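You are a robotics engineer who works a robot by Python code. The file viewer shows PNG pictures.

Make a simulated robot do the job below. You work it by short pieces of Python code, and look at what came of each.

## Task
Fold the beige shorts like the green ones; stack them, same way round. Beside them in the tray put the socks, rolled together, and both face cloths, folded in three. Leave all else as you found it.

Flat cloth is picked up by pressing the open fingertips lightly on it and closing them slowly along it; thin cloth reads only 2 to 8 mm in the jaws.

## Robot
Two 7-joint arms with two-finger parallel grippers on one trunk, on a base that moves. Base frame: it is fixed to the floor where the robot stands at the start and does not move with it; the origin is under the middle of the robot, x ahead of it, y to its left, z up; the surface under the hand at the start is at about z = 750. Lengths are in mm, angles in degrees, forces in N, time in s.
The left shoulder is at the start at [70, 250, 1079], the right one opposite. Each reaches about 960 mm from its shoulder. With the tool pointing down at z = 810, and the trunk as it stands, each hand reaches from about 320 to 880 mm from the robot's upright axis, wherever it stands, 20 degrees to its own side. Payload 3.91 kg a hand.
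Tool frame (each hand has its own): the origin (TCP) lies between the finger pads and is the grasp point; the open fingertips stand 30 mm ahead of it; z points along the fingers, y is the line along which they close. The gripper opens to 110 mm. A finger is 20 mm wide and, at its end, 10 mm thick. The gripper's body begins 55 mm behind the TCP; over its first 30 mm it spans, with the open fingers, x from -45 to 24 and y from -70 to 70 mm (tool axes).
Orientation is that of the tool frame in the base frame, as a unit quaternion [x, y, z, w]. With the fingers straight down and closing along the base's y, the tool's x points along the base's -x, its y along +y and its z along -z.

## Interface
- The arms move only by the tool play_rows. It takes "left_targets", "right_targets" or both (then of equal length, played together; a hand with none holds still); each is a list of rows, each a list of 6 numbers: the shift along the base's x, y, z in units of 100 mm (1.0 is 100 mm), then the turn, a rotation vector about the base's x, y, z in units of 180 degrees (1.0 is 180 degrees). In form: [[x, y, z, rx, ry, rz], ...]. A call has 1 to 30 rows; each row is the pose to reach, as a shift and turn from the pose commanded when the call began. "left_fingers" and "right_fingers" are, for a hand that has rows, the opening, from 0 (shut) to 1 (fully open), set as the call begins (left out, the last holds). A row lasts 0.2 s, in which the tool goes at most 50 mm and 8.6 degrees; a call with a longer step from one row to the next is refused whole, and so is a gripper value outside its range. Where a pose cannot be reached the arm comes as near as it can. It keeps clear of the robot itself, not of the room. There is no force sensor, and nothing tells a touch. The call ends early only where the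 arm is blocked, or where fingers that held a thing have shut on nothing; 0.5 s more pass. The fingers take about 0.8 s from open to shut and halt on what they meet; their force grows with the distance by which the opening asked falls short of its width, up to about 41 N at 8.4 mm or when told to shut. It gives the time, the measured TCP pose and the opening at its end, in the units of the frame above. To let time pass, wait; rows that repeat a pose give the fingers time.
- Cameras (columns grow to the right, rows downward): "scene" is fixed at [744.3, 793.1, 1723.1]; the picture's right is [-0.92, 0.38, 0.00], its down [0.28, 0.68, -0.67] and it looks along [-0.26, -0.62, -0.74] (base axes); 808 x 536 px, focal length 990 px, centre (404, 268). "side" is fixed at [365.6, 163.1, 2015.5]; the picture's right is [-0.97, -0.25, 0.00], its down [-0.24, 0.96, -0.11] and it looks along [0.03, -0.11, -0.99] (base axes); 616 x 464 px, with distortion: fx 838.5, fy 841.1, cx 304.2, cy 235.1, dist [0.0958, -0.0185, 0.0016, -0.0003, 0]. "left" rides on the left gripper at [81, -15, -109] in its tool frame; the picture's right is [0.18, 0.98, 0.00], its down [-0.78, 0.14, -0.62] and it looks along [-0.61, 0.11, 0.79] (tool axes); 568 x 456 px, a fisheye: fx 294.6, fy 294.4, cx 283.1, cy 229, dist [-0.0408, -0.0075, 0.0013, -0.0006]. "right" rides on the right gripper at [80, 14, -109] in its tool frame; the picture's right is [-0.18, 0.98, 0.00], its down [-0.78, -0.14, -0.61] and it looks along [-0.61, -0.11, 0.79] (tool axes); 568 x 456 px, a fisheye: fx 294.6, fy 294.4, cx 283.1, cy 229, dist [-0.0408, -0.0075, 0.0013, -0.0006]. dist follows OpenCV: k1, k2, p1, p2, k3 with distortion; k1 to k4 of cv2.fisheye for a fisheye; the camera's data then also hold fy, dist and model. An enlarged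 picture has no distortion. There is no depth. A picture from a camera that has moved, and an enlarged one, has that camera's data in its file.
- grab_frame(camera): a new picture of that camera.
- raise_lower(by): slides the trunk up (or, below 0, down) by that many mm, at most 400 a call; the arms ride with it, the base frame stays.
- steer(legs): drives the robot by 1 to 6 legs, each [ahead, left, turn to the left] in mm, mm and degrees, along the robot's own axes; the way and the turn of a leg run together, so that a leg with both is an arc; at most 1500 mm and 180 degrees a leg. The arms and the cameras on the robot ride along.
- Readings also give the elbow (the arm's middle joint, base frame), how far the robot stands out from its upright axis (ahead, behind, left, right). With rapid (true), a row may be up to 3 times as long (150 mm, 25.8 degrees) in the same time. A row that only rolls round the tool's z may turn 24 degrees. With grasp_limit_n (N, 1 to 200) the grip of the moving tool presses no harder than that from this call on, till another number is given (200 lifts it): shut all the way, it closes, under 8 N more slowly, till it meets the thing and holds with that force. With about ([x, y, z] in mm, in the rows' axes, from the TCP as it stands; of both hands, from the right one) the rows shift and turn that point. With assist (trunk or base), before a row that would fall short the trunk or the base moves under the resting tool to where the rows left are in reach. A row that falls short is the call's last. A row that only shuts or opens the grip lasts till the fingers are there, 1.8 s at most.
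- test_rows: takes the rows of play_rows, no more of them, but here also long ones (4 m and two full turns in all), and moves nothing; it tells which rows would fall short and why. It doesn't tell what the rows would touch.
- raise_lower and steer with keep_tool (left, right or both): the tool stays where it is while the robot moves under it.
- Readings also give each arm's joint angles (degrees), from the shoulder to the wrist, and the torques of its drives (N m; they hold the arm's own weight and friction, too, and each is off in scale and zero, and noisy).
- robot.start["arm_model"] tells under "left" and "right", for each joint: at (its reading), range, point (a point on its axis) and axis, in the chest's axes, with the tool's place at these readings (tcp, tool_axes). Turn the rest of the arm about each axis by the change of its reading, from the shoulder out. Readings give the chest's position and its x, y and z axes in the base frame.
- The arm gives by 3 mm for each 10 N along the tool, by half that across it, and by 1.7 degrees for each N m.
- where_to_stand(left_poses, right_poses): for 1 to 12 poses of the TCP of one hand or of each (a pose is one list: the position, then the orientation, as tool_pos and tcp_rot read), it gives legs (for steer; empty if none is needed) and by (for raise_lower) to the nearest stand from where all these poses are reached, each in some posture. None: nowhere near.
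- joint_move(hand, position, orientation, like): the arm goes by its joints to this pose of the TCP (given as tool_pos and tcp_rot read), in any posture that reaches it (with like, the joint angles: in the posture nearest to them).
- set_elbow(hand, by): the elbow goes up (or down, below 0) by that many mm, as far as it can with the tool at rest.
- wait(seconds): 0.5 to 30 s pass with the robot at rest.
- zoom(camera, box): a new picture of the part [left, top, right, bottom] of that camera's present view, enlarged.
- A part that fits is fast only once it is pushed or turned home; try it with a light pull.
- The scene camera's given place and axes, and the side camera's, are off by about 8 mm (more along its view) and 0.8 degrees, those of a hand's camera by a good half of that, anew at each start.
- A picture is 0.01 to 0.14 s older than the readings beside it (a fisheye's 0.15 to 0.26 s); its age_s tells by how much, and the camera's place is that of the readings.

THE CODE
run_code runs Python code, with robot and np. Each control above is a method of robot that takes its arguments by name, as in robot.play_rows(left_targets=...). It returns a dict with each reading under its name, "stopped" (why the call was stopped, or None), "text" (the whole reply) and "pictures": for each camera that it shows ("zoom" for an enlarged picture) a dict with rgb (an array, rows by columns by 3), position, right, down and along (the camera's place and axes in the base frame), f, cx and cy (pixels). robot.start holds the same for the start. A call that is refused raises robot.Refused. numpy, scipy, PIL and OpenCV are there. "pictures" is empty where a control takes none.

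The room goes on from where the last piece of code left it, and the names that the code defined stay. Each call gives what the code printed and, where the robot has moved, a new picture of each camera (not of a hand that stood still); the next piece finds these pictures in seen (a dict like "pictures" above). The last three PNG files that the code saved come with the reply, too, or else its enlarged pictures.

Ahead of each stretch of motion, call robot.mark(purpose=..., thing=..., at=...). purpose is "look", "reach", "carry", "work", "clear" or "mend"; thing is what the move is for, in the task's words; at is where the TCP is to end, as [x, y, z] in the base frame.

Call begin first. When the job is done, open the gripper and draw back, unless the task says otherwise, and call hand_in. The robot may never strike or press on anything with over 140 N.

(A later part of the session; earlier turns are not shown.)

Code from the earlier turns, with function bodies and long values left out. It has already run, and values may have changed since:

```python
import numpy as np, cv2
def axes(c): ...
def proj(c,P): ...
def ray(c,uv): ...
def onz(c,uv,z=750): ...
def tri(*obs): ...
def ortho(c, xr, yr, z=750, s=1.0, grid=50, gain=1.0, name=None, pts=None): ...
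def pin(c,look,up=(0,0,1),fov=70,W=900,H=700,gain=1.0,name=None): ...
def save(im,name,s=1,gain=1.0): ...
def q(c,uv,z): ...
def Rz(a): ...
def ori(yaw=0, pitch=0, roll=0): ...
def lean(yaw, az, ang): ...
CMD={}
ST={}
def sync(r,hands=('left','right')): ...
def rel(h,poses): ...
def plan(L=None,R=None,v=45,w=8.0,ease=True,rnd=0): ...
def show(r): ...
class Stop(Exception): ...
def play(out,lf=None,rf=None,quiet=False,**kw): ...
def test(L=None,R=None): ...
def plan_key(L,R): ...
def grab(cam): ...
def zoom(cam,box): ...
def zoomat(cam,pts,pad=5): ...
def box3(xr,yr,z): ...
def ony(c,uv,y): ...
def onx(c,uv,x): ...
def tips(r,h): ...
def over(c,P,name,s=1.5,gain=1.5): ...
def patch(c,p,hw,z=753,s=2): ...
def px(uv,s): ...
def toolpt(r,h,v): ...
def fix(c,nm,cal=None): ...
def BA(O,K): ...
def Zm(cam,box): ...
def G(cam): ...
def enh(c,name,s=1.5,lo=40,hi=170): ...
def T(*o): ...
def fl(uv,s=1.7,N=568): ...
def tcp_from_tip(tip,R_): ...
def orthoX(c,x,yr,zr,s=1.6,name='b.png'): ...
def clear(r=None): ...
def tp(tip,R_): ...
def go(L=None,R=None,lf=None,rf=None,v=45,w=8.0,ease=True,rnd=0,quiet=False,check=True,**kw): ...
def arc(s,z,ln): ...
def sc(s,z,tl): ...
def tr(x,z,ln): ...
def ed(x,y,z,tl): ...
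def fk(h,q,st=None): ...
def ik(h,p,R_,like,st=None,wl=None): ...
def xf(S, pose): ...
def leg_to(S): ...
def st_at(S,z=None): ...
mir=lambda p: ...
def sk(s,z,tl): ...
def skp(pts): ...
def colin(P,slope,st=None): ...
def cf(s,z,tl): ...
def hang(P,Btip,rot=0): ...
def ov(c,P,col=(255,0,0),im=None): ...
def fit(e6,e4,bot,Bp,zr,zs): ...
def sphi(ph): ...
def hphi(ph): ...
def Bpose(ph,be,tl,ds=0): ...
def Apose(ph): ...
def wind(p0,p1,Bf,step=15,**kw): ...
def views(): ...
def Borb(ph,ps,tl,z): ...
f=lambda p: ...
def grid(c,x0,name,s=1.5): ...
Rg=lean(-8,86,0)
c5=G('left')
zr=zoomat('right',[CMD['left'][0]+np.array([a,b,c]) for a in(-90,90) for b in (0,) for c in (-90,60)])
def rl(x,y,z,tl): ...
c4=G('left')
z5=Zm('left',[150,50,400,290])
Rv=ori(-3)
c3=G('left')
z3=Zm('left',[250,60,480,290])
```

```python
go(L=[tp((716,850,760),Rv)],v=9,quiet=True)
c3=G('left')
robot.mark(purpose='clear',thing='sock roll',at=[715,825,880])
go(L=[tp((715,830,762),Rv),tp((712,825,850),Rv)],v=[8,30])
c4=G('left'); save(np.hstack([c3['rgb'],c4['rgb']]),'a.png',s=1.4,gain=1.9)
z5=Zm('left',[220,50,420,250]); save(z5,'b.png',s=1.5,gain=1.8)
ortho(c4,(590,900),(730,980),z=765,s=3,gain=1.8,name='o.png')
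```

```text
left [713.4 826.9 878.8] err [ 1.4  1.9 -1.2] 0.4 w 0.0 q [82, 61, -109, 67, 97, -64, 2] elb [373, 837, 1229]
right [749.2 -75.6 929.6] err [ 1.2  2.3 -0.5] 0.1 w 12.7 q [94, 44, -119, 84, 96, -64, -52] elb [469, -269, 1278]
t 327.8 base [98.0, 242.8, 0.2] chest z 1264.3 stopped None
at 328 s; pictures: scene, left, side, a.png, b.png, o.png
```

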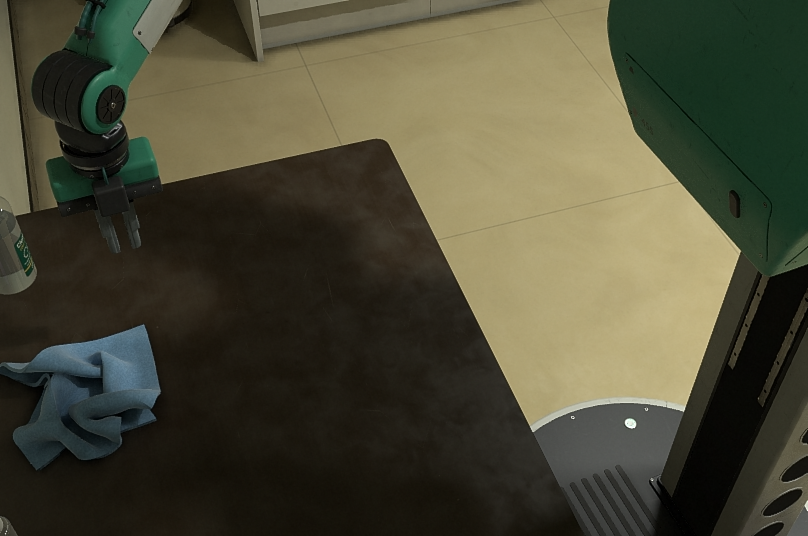

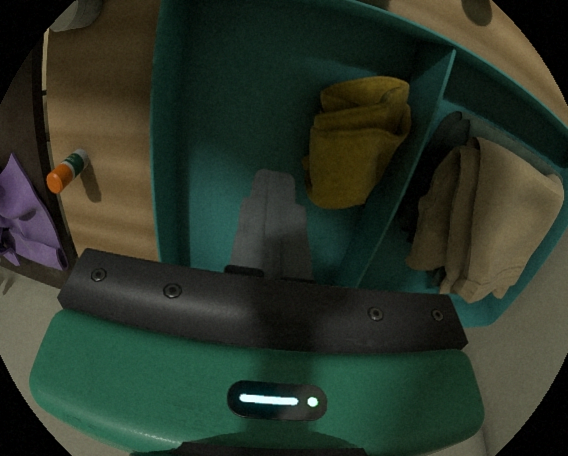

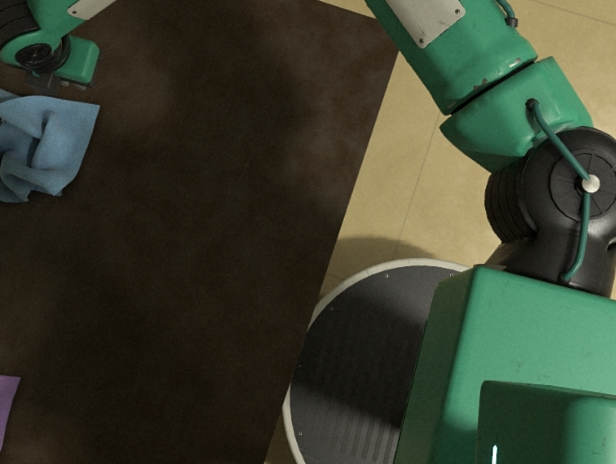

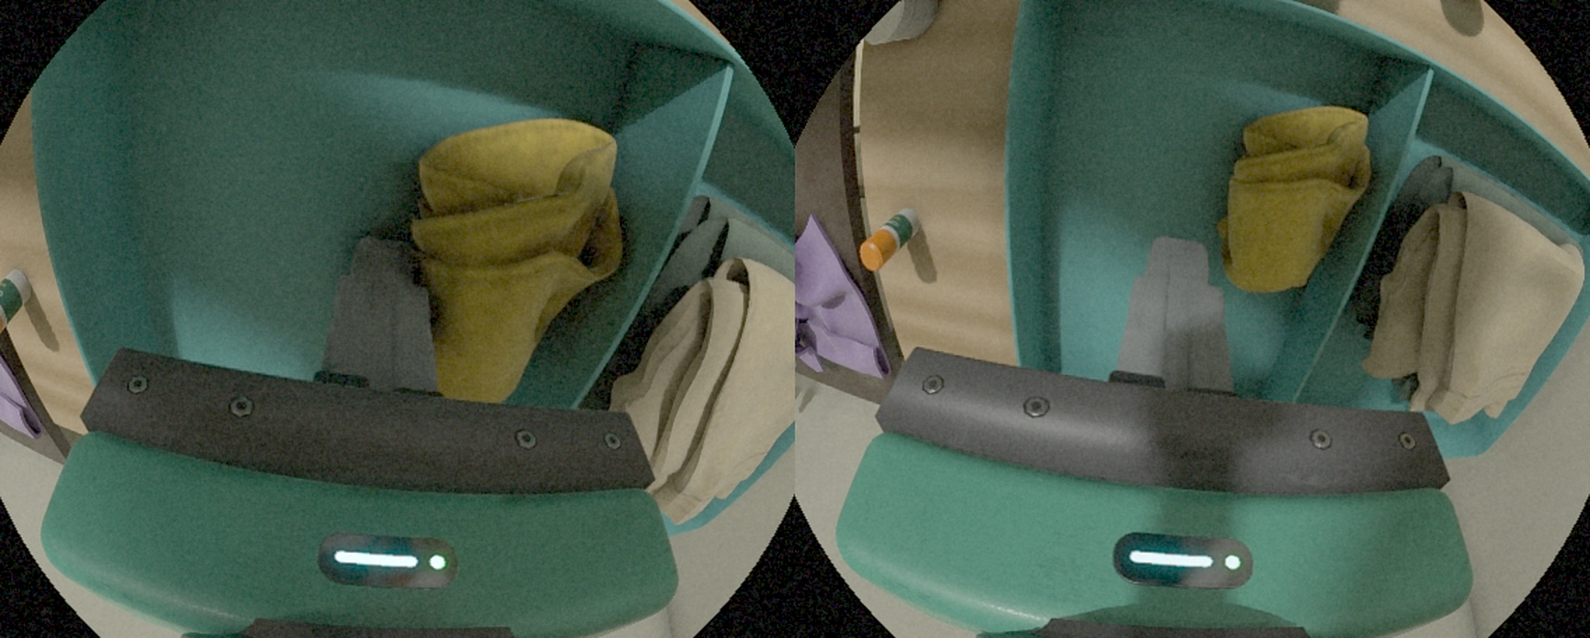

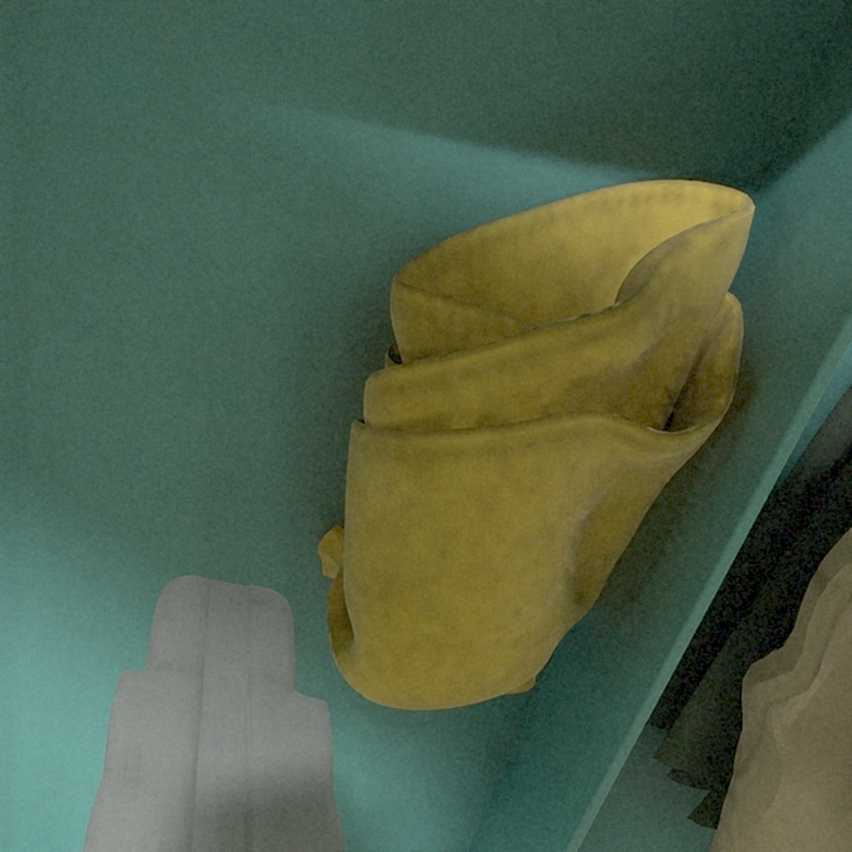

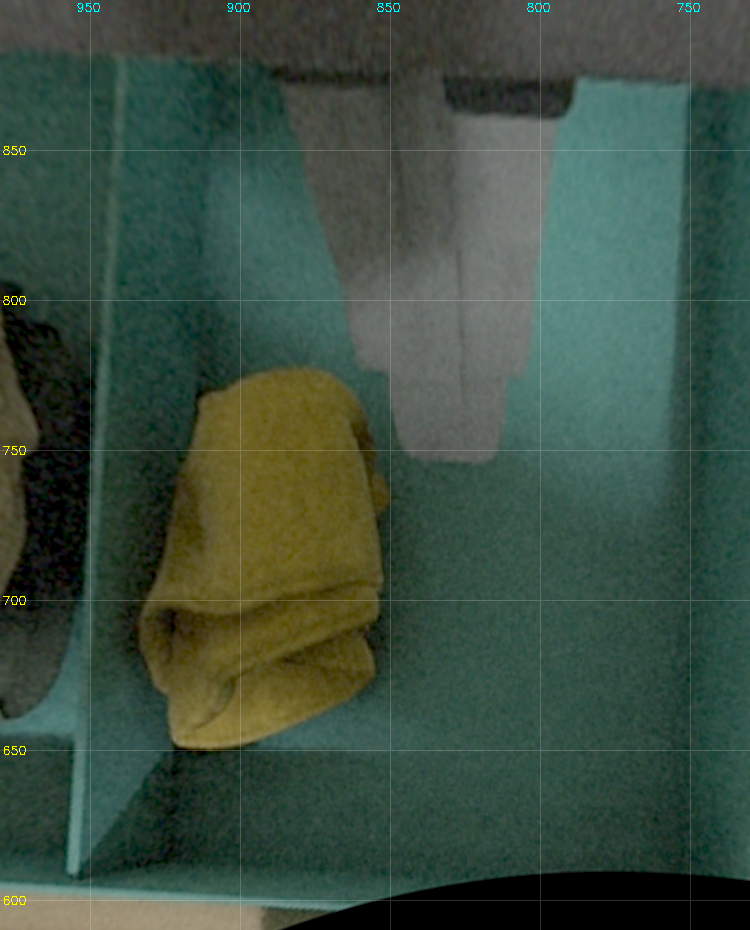

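```python
S2=(108,243,-15)
robot.mark(purpose='reach',thing='blue face cloth, near corners',at=[778,62,782])
go(L=[((715,760,960),ori(-15)),xf(S2,((765,110,940),ori(-90)))],lf=0.38,rnd=2,v=48,quiet=True)
r=robot.steer(legs=[leg_to(S2)],keep_tool='right'); sync(r); show(r); clear()
cl=G('left'); cr=G('right')
zl=fix(zoomat('left',box3((740,850),(0,110),760)),'left'); save(zl,'a.png',s=1.5,gain=1.4)
ortho(cl,(720,900),(-40,130),z=754,s=4,gain=1.4,name='o1.png')
ortho(cr,(720,900),(-130,40),z=754,s=4,gain=1.4,name='o2.png')
```

```text
left [767.1 113.7 937.8] err [0. 0. 0.] 0.0 w 42.1 q [86, 14, -105, 72, 91, -74, -17] elb [637, 449, 1235]
right [750.1 -74.9 929.4] err [0. 0. 0.] 0.0 w 12.7 q [90, 22, -114, 71, 98, -68, -58] elb [443, -240, 1259]
t 334.6 base [107.5, 246.8, -14.9] chest z 1263.6 stopped None
[('left', 'lid', 305, 'shelf', 512), ('right', 'lid', 711, 'shelf', 996)]
at 335 s; pictures: scene, left, side, a.png, o1.png, o2.png
```

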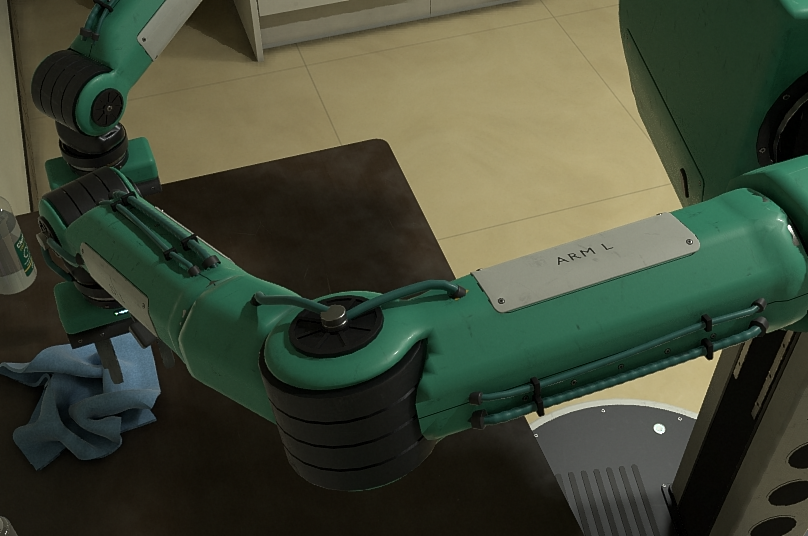

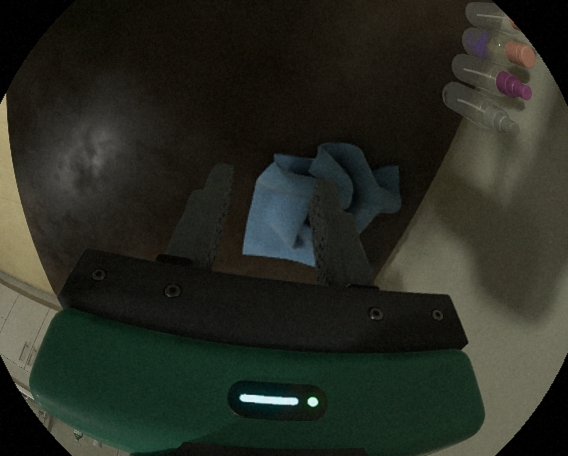

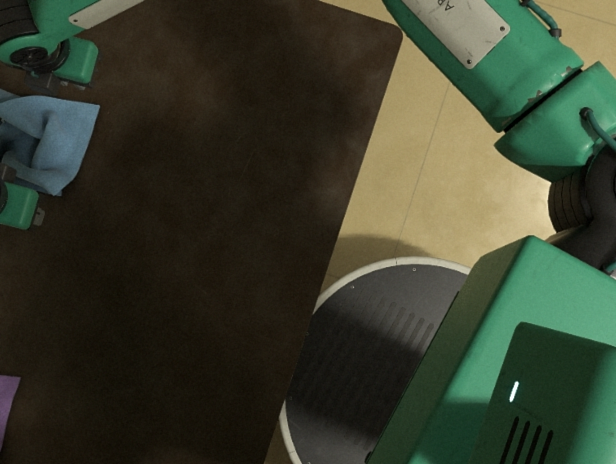

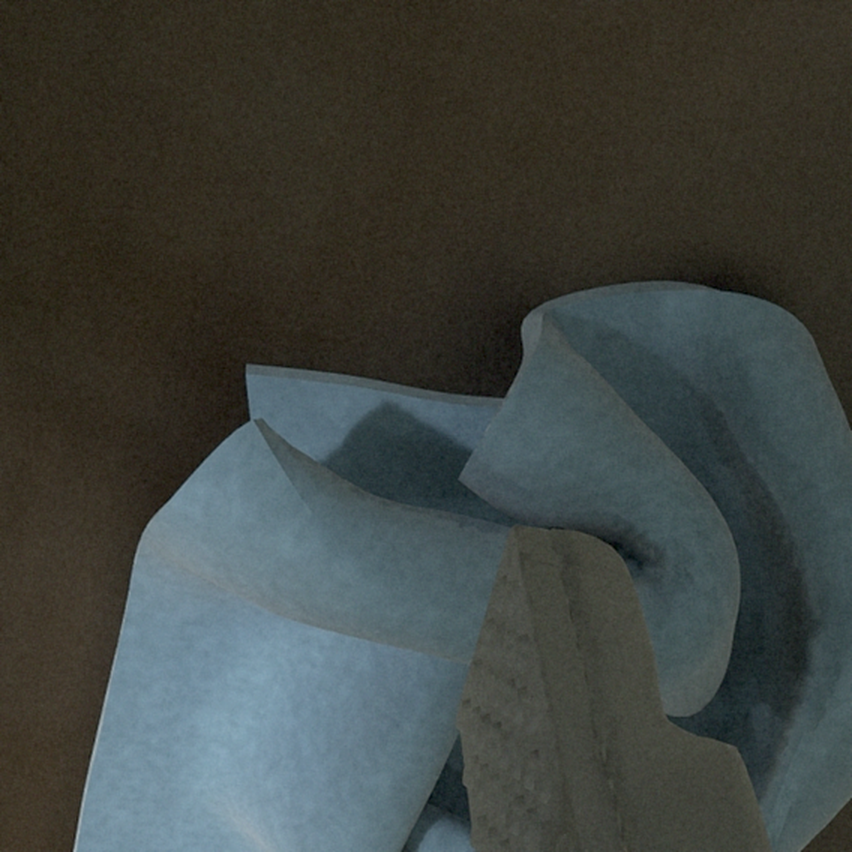

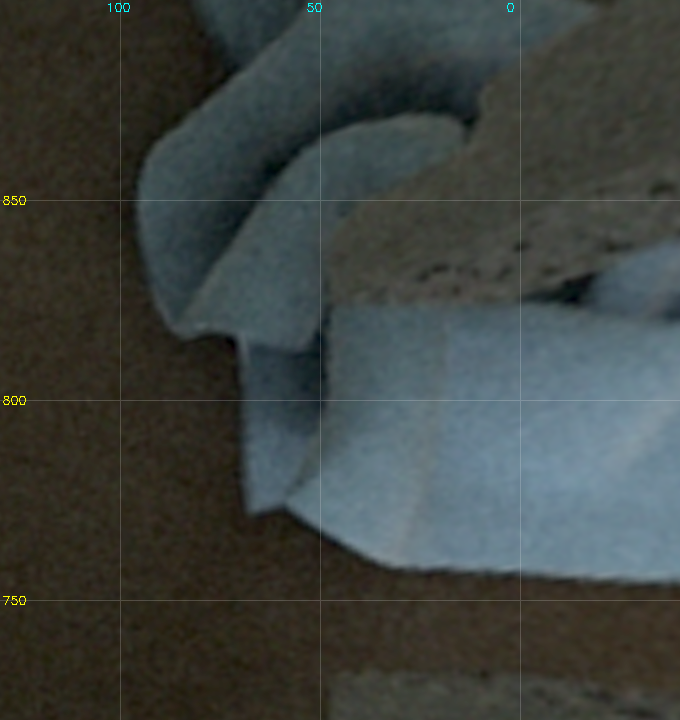

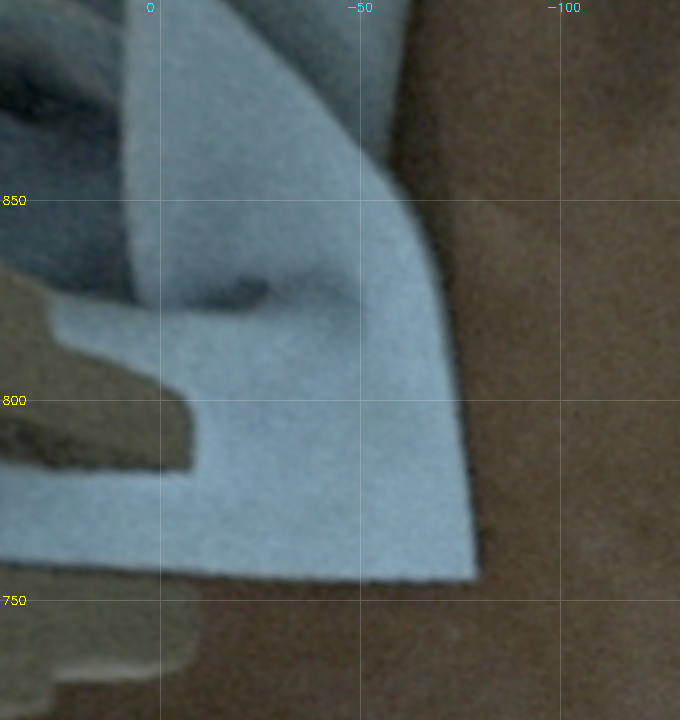

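```python
def pr(x,y,z,tl,yaw=90,az=0): return tp((x,y,z),lean(yaw,az,tl))
robot.mark(purpose='reach',thing='blue face cloth, near right corner',at=[760,-65,781])
go(R=[pr(760,-65,790,4),pr(760,-65,751,4)],rf=0.34,v=[40,16])
c1=G('right')
robot.mark(purpose='work',thing='blue face cloth: spread it',at=[745,-105,880])
go(R=[pr(764,-65,751,5),pr(768,-65,751,6),pr(772,-65,751,8),pr(775,-65,751,10),pr(777,-65,751.5,12)],rf=0,v=5,w=3,ease=False,grasp_limit_n=35)
c2=G('right')
go(R=[pr(770,-72,790,10),pr(750,-100,850,10)],v=[20,25],rnd=1)
c3=G('right'); save(np.hstack([c1['rgb'],c2['rgb'],c3['rgb']]),'a.png',gain=1.4)
cl=G('left'); ortho(cl,(680,900),(-80,130),z=754,s=3.5,gain=1.4,name='o1.png')
```

```text
left [766.9 113.9 937.9] err [-0.2  0.2  0.1] 0.0 w 42.1 q [86, 14, -105, 72, 91, -74, -17] elb [637, 449, 1235]
right [757.2 -65.4 782.1] err [-0.7 -0.4  1.2] 0.2 w 37.7 q [77, 16, -115, 58, 92, -55, -60] elb [453, -201, 1166]
t 337.0 base [107.5, 246.8, -14.9] chest z 1263.9 stopped None
left [766.9 113.9 937.9] err [-0.2  0.2  0.1] 0.0 w 42.1 q [86, 14, -105, 72, 91, -74, -17] elb [637, 449, 1235]
right [770.2 -65.8 781.4] err [-0.6 -0.8  0.6] 0.3 w 3.5 q [78, 17, -118, 61, 86, -47, -54] elb [450, -208, 1172]
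t 338.2 base [107.5, 246.8, -14.9] chest z 1263.8 stopped None
left [767.  113.8 937.8] err [-0.1  0.1  0. ] 0.0 w 42.1 q [86, 14, -105, 72, 91, -74, -17] elb [637, 449, 1235]
right [ 744.1 -100.3  880.2] err [-0.7 -0.3  0.7] 0.3 w 3.4 q [88, 27, -117, 76, 88, -54, -52] elb [422, -267, 1240]
t 340.0 base [107.5, 246.8, -14.9] chest z 1263.9 stopped None
at 340 s; pictures: scene, right, side, a.png, o1.png
```

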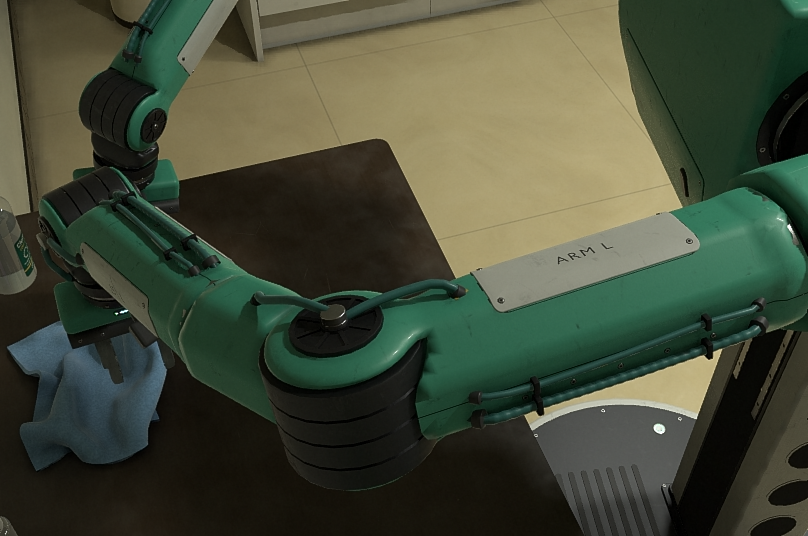

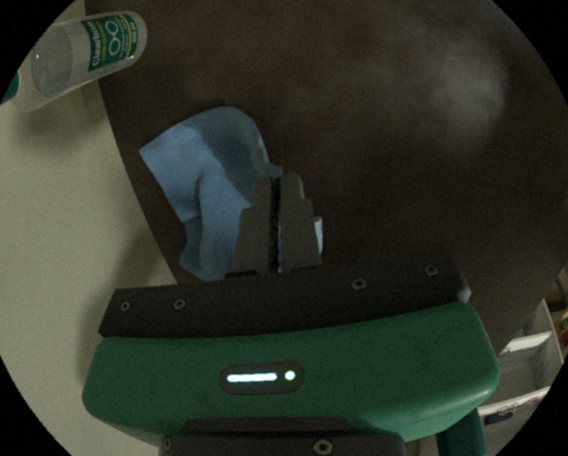

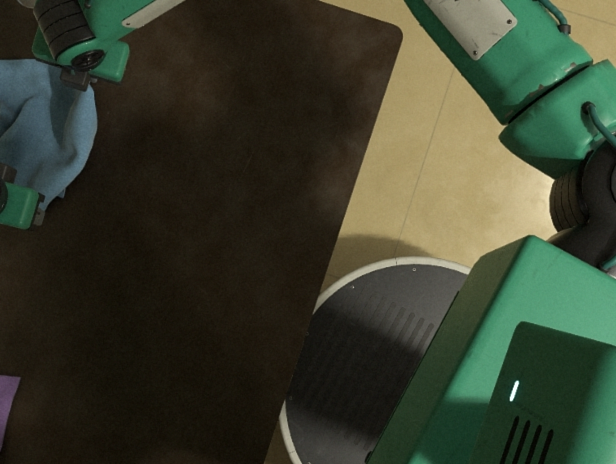

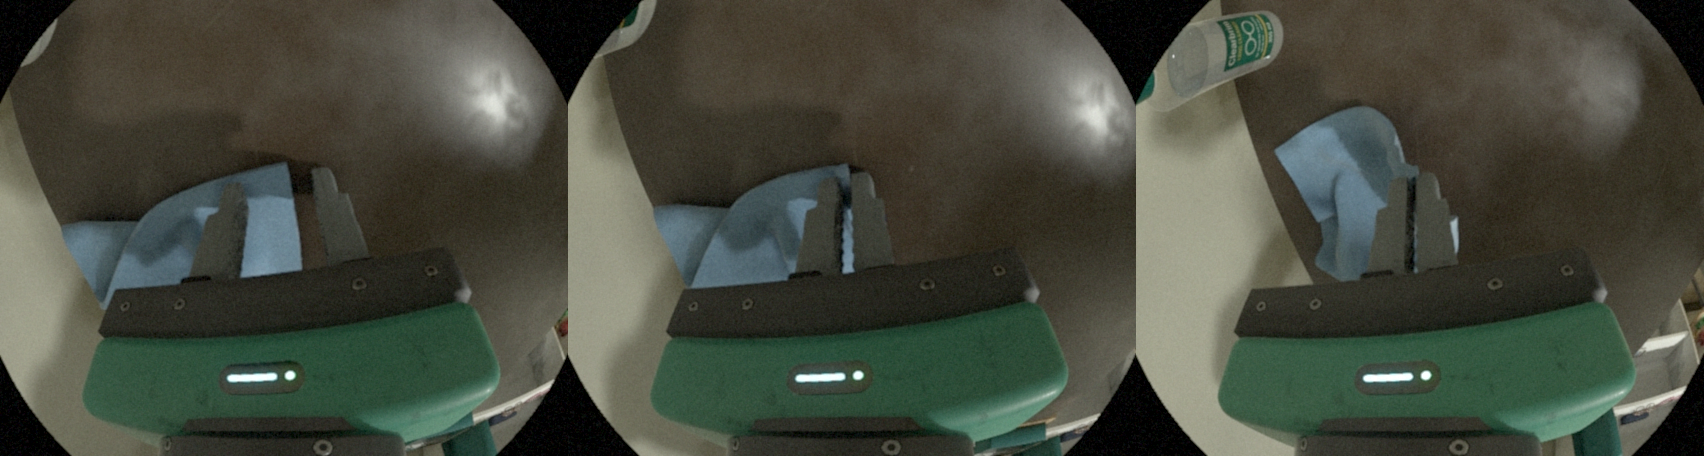

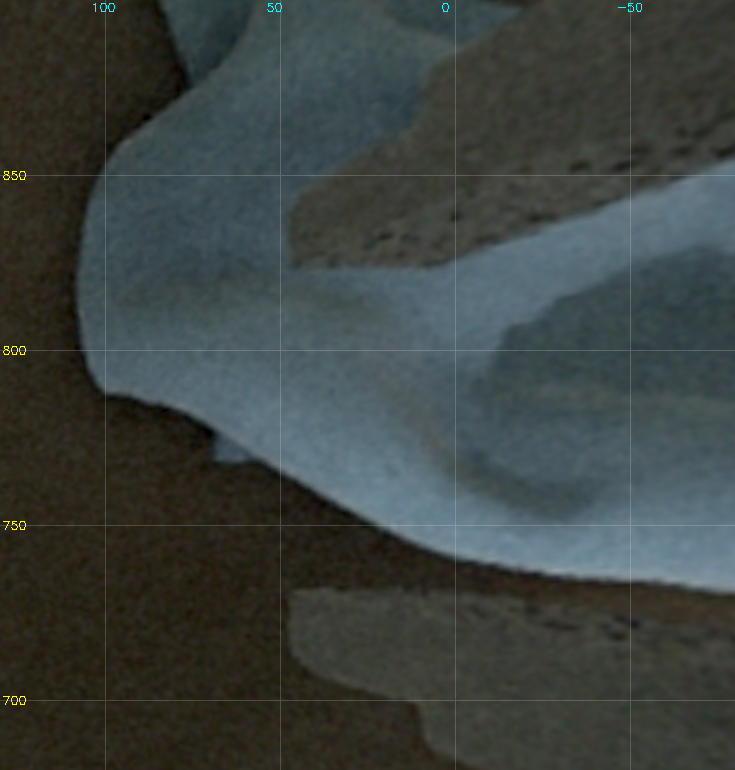

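```python
go(R=[pr(760,-125,905,6)],v=22)
zs=fix(zoomat('scene',box3((720,930),(-60,130),770)),'scene'); save(zs,'b.png',gain=1.5,s=1.2)
zl=Zm('left',[200,90,420,290]); save(zl,'a.png',s=1.5,gain=1.5)
```

```text
left [767.  113.7 937.9] err [-0.1  0.   0.1] 0.0 w 42.1 q [87, 15, -105, 72, 92, -74, -17] elb [637, 449, 1234]
right [ 756.7 -125.6  935.5] err [-0.2 -0.6  0.7] 0.4 w 3.4 q [92, 28, -115, 73, 96, -62, -60] elb [420, -271, 1265]
t 341.6 base [107.5, 246.8, -14.9] chest z 1261.7 stopped None
at 342 s; pictures: scene, right, side, b.png, a.png
```

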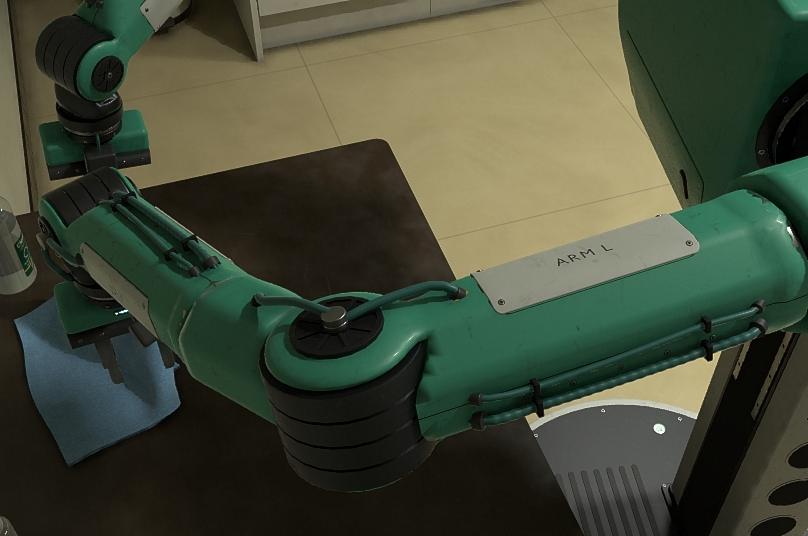

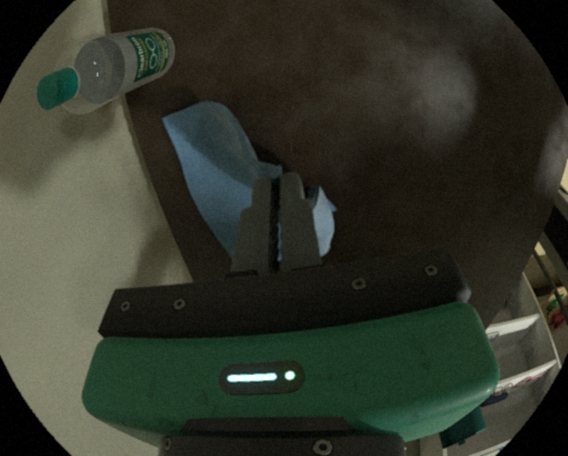

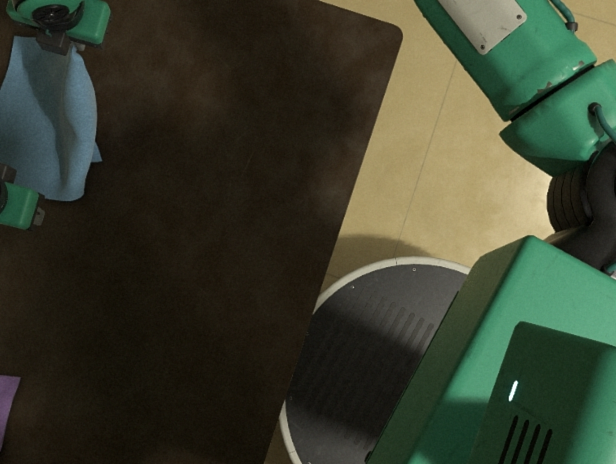

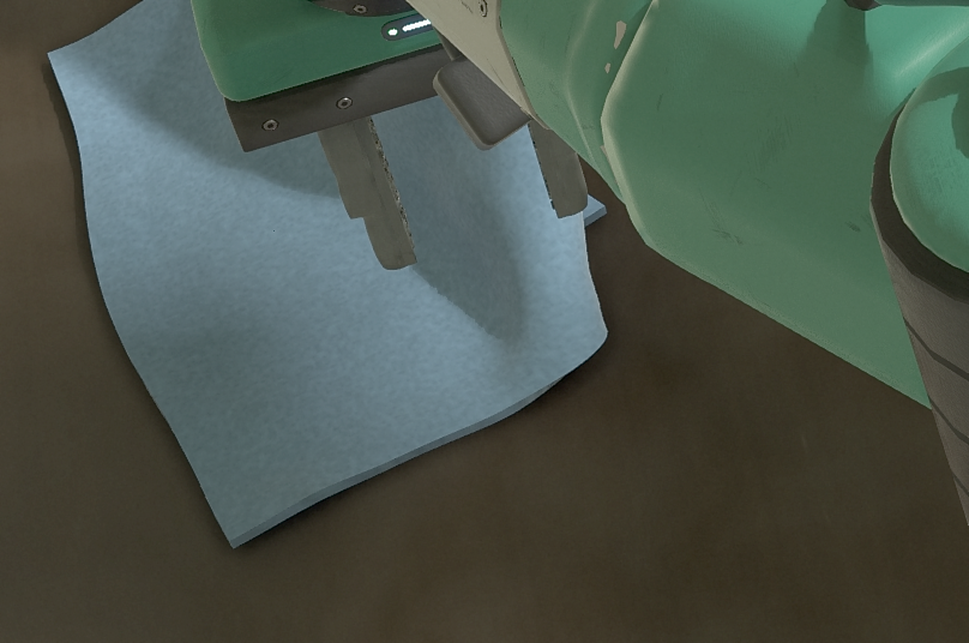

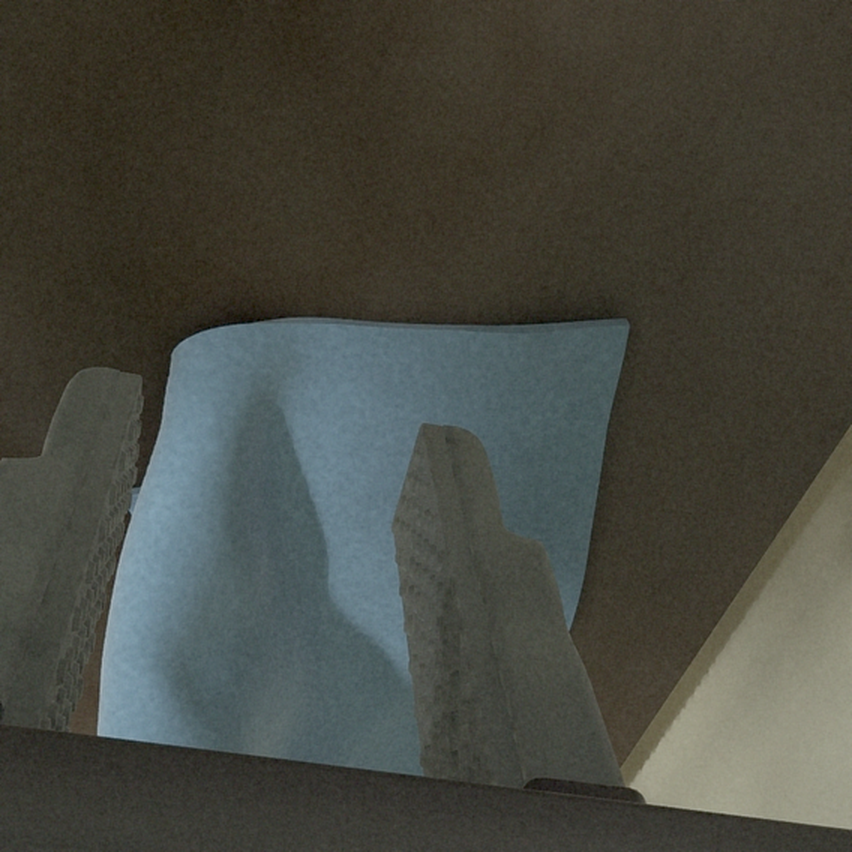

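```python
go(R=[pr(745,-80,1010,3),pr(690,-30,1100,0),pr(640,-10,1120,0)],L=[((730,190,960),ori(-90,15)),((670,240,950),ori(-90,35)),((640,250,940),ori(-90,55))],v=[35,35,25],rnd=2)
zs=fix(zoomat('scene',[(x,y,z) for x in (520,760) for y in (-150,150) for z in (770,1100)]),'scene'); save(zs,'b.png',gain=1.5,s=1.2)
zd=fix(zoomat('side',[(x,y,z) for x in (520,760) for y in (-150,150) for z in (770,1100)]),'side'); save(zd,'c.png',gain=1.5,s=1.2)
cl=G('left'); save(cl,'a.png',s=1.7,gain=1.5)
```

```text
left [639.  250.1 940.5] err [-1.   0.1  0.5] 0.3 w 42.1 q [64, 59, -93, 114, 102, -24, -42] elb [518, 739, 1166]
right [ 639.   -10.3 1151.1] err [-1.  -0.3  1.1] 0.2 w 3.2 q [112, 30, -108, 100, 108, -81, -40] elb [384, -279, 1393]
t 344.9 base [107.5, 246.8, -14.9] chest z 1263.3 stopped None
at 347 s; pictures: scene, right, left, side, b.png, c.png, a.png
```

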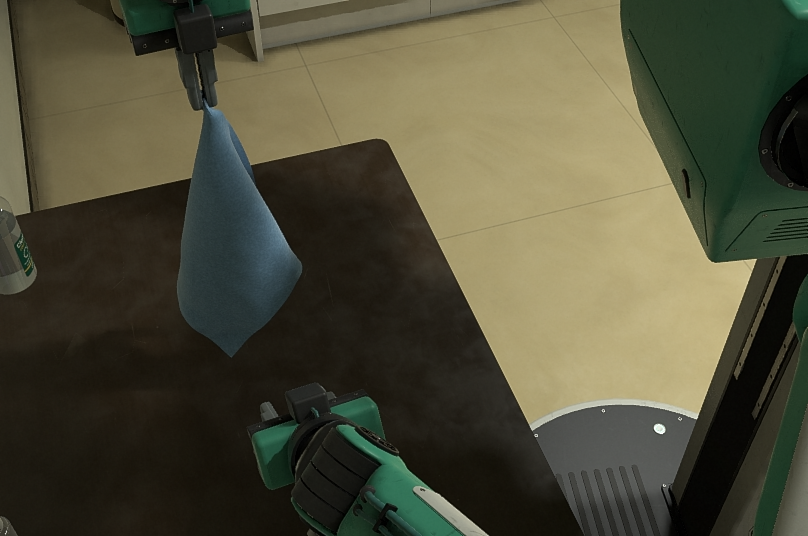

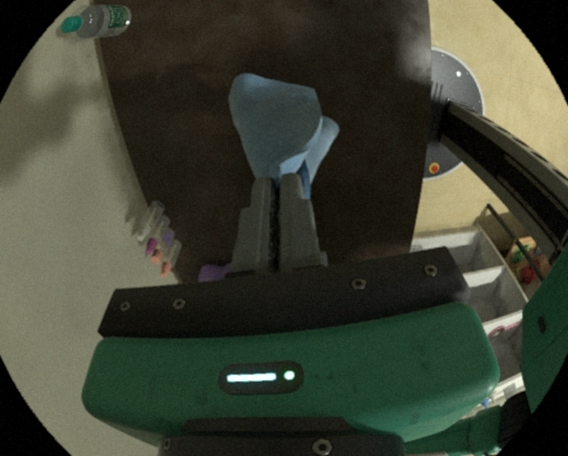

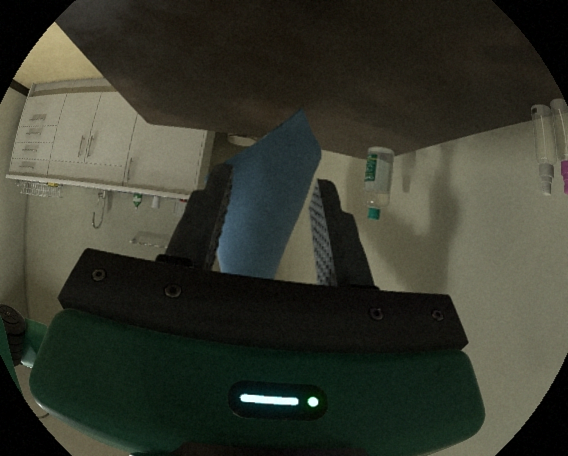

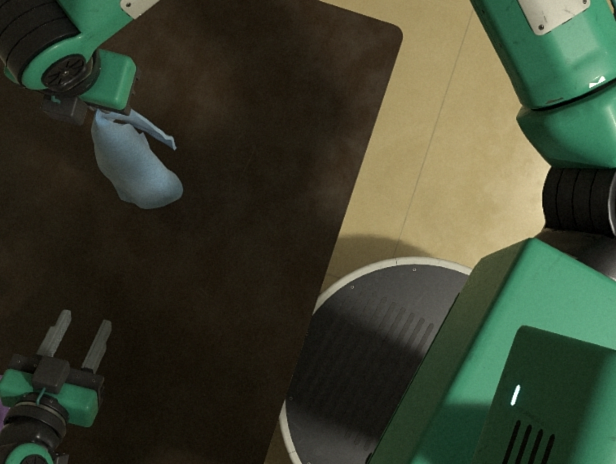

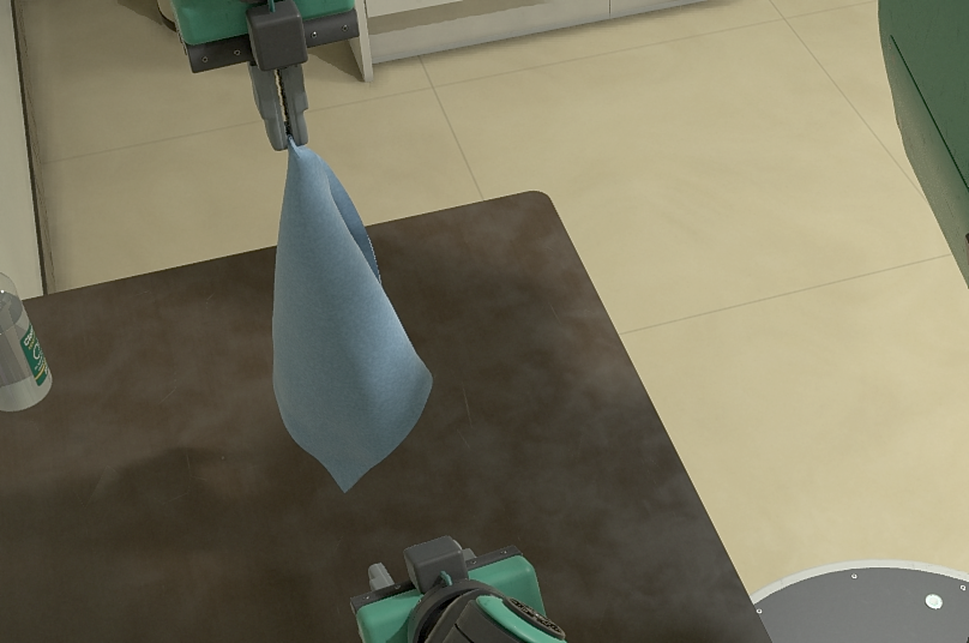

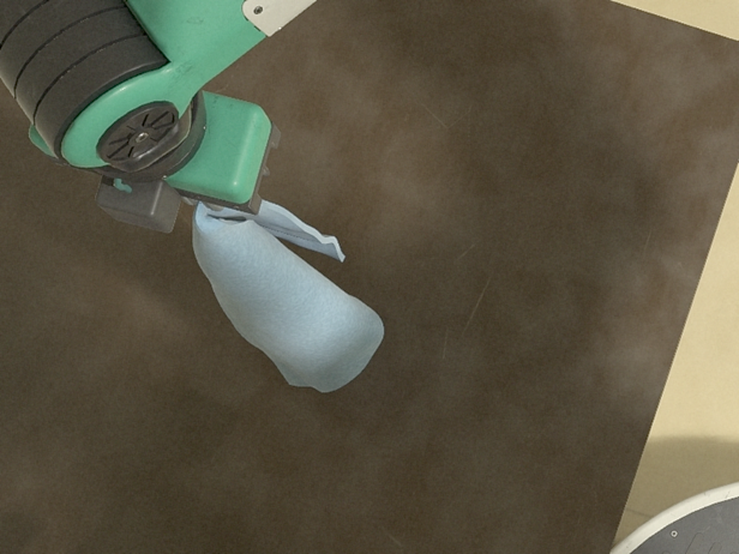

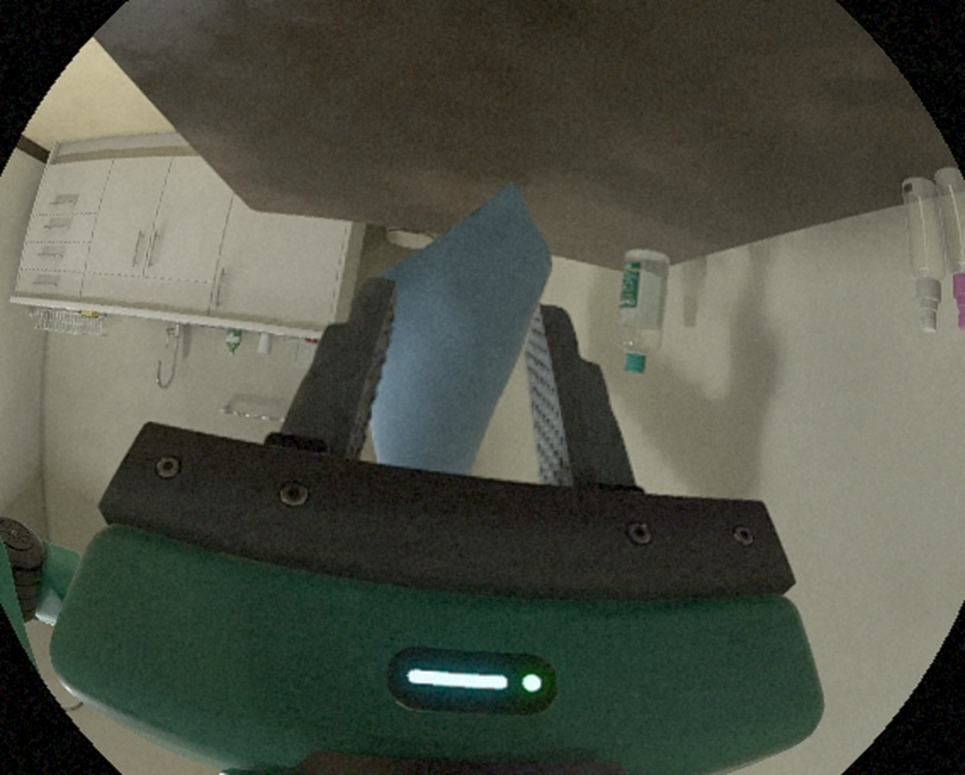

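```python
print(tri((zs,np.array((345,492))/1.2),(cl,np.array((512,184))/1.7)))
go(R=[((640,20,1150),ori(15))],w=7)
zs=fix(zoomat('scene',[(x,y,z) for x in (520,760) for y in (-100,200) for z in (790,1100)]),'scene'); save(zs,'b.png',gain=1.5,s=1.2)
zd=fix(zoomat('side',[(x,y,z) for x in (540,740) for y in (-100,200) for z in (790,1100)]),'side'); save(zd,'c.png',gain=1.5,s=1.2)
zl=Zm('left',[170,60,400,290]); save(zl,'a.png',s=1.5,gain=1.6)
```

```text
(array([662.46956541,  62.06208128, 813.51800733]), [5.9, 5.9])
left [639.  250.3 940.6] err [-1.   0.3  0.6] 0.3 w 42.1 q [64, 59, -93, 114, 102, -24, -42] elb [518, 739, 1166]
right [ 638.5   20.7 1150.9] err [-1.5  0.7  0.9] 0.2 w 3.2 q [118, 25, -115, 99, 114, -75, 36] elb [393, -246, 1431]
t 353.8 base [107.5, 246.8, -14.9] chest z 1263.2 stopped None
at 354 s; pictures: scene, right, side, b.png, c.png, a.png
```

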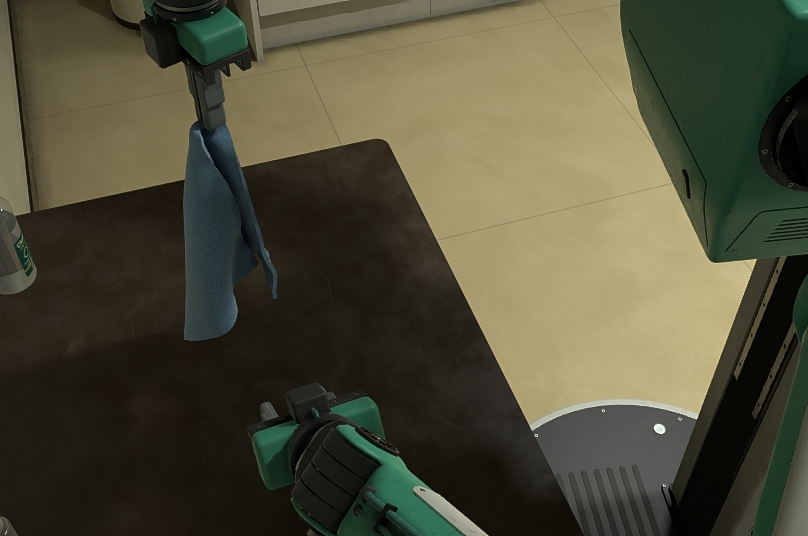

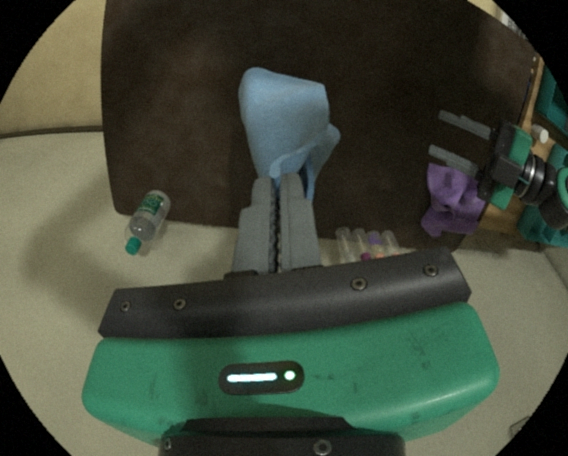

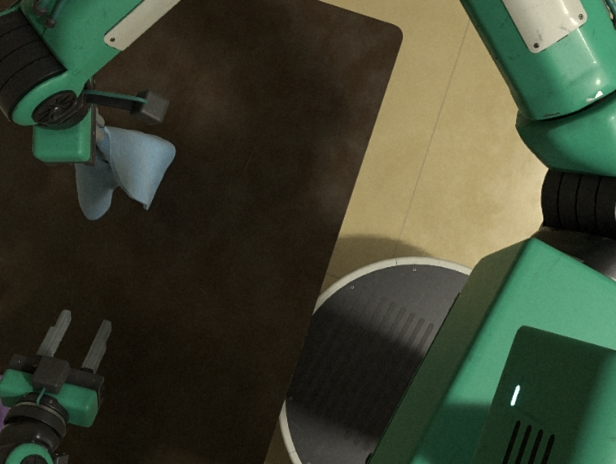

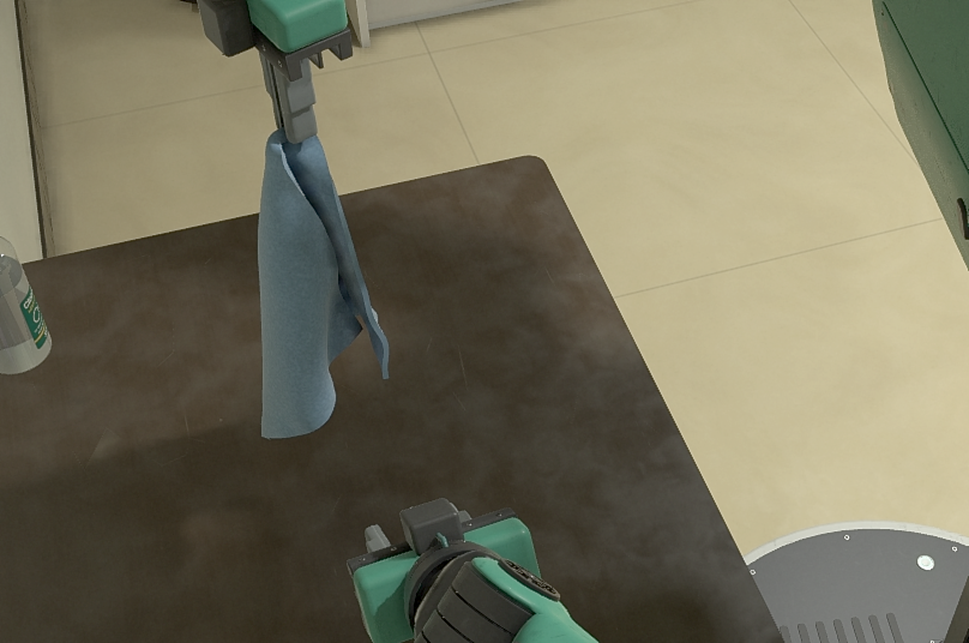

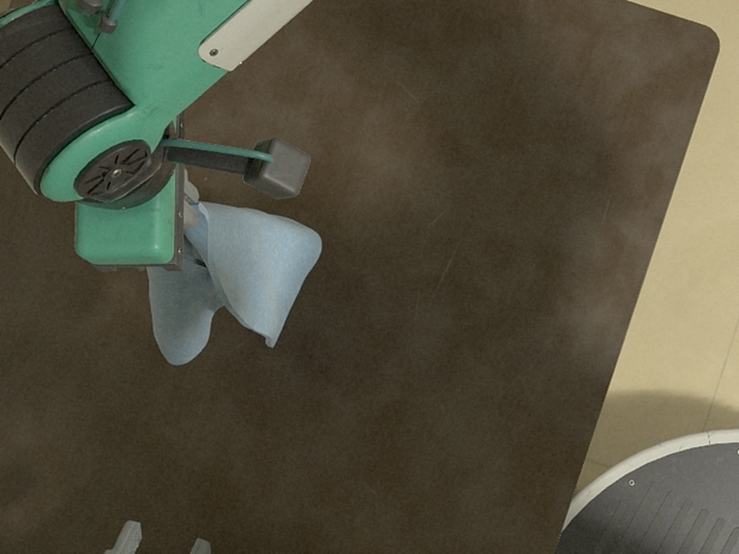

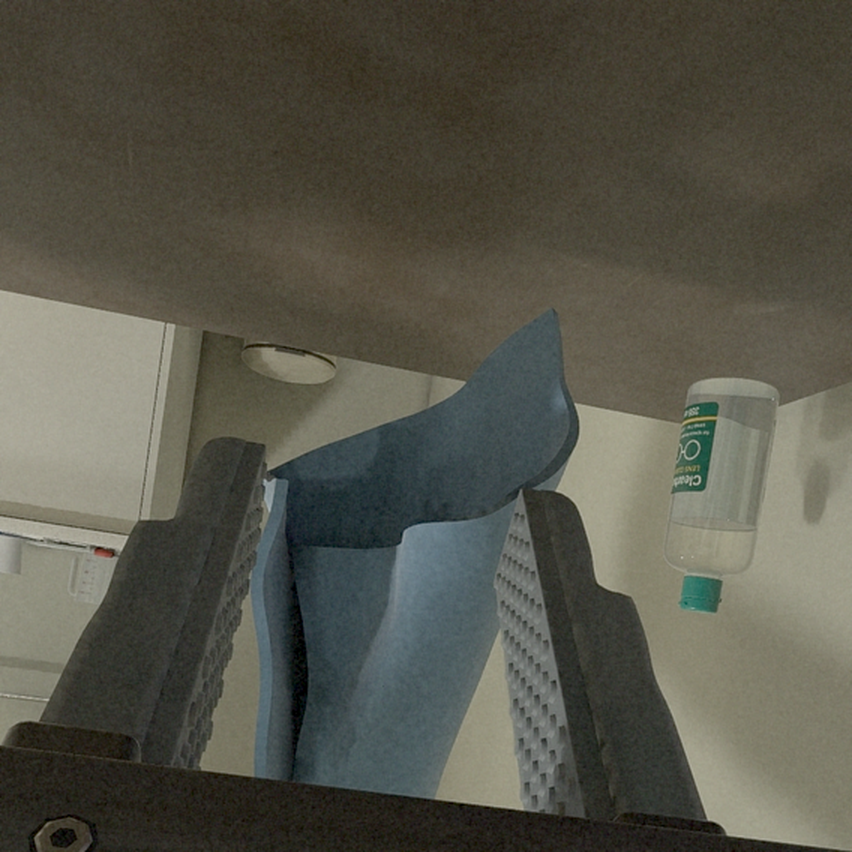

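```python
P4,e=tri((zs,np.array((386,378))/1.2),(zd,np.array((272,347))/1.2),(zl,np.array((281,480))/1.5)); print(P4.round(1),e)
print(tri((zs,np.array((386,378))/1.2),(zd,np.array((272,347))/1.2)),tri((zd,np.array((272,347))/1.2),(zl,np.array((281,480))/1.5)))
print('bulge',tri((zd,np.array((322,243))/1.2),(zl,np.array((268,473))/1.5)))
print('bottom',tri((zs,np.array((262,436))/1.2),(zl,np.array((552,309))/1.5)))
print('edge',tri((zs,np.array((368,302))/1.2),(zd,np.array((232,313))/1.2)))
print(np.linalg.norm(P4-[638.5,20.7,1121]))
```

```text
[611.6  67.8 900.9] [1.6, 1.5, 1.4]
(array([611.49903821,  66.47335862, 896.83464133]), [0.4, 0.4]) (array([611.09615386,  66.99410827, 901.82735183]), [1.0, 1.0])
bulge (array([599.16730351, -22.03771782, 889.06473122]), [1.7, 1.7])
bottom (array([712.11573276,   6.7737075 , 804.924941  ]), [1.5, 1.5])
edge (array([620.73838022,  60.4417611 , 982.90535777]), [5.6, 5.6])
226.66716422042276
at 354 s; pictures: none, as the robot has not moved
```

```python
Rg=ori(-97,78); tg=np.array([610,44.5,911]); zg=Rg.apply([0,0,1])
robot.mark(purpose='reach',thing='blue face cloth, second corner',at=list(tg-zg*30))
go(L=[tp(tg-zg*80,Rg),tp(tg-zg*30,Rg)],v=[40,25],rnd=1)
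zl=Zm('left',[200,100,360,260]); pL,RL_=CMD['left']
save(ov(zl,np.array([P4,tg])),'a.png',s=1.4)
zs=fix(zoomat('scene',[(x,y,z) for x in (560,700) for y in (0,130) for z in (870,980)]),'scene'); save(zs,'b.png',gain=1.5,s=1.2)
```

```text
left [616.8 102.7 924.1] err [-0.4 -0.1  0.6] 0.0 w 42.1 q [42, 38, -72, 100, 128, -24, -81] elb [514, 633, 1023]
right [ 638.2   20.3 1150.9] err [-1.8  0.3  0.9] 0.3 w 3.2 q [118, 25, -115, 99, 114, -75, 36] elb [393, -246, 1431]
t 356.3 base [107.5, 246.8, -14.9] chest z 1263.2 stopped None
at 357 s; pictures: scene, left, side, a.png, b.png
```

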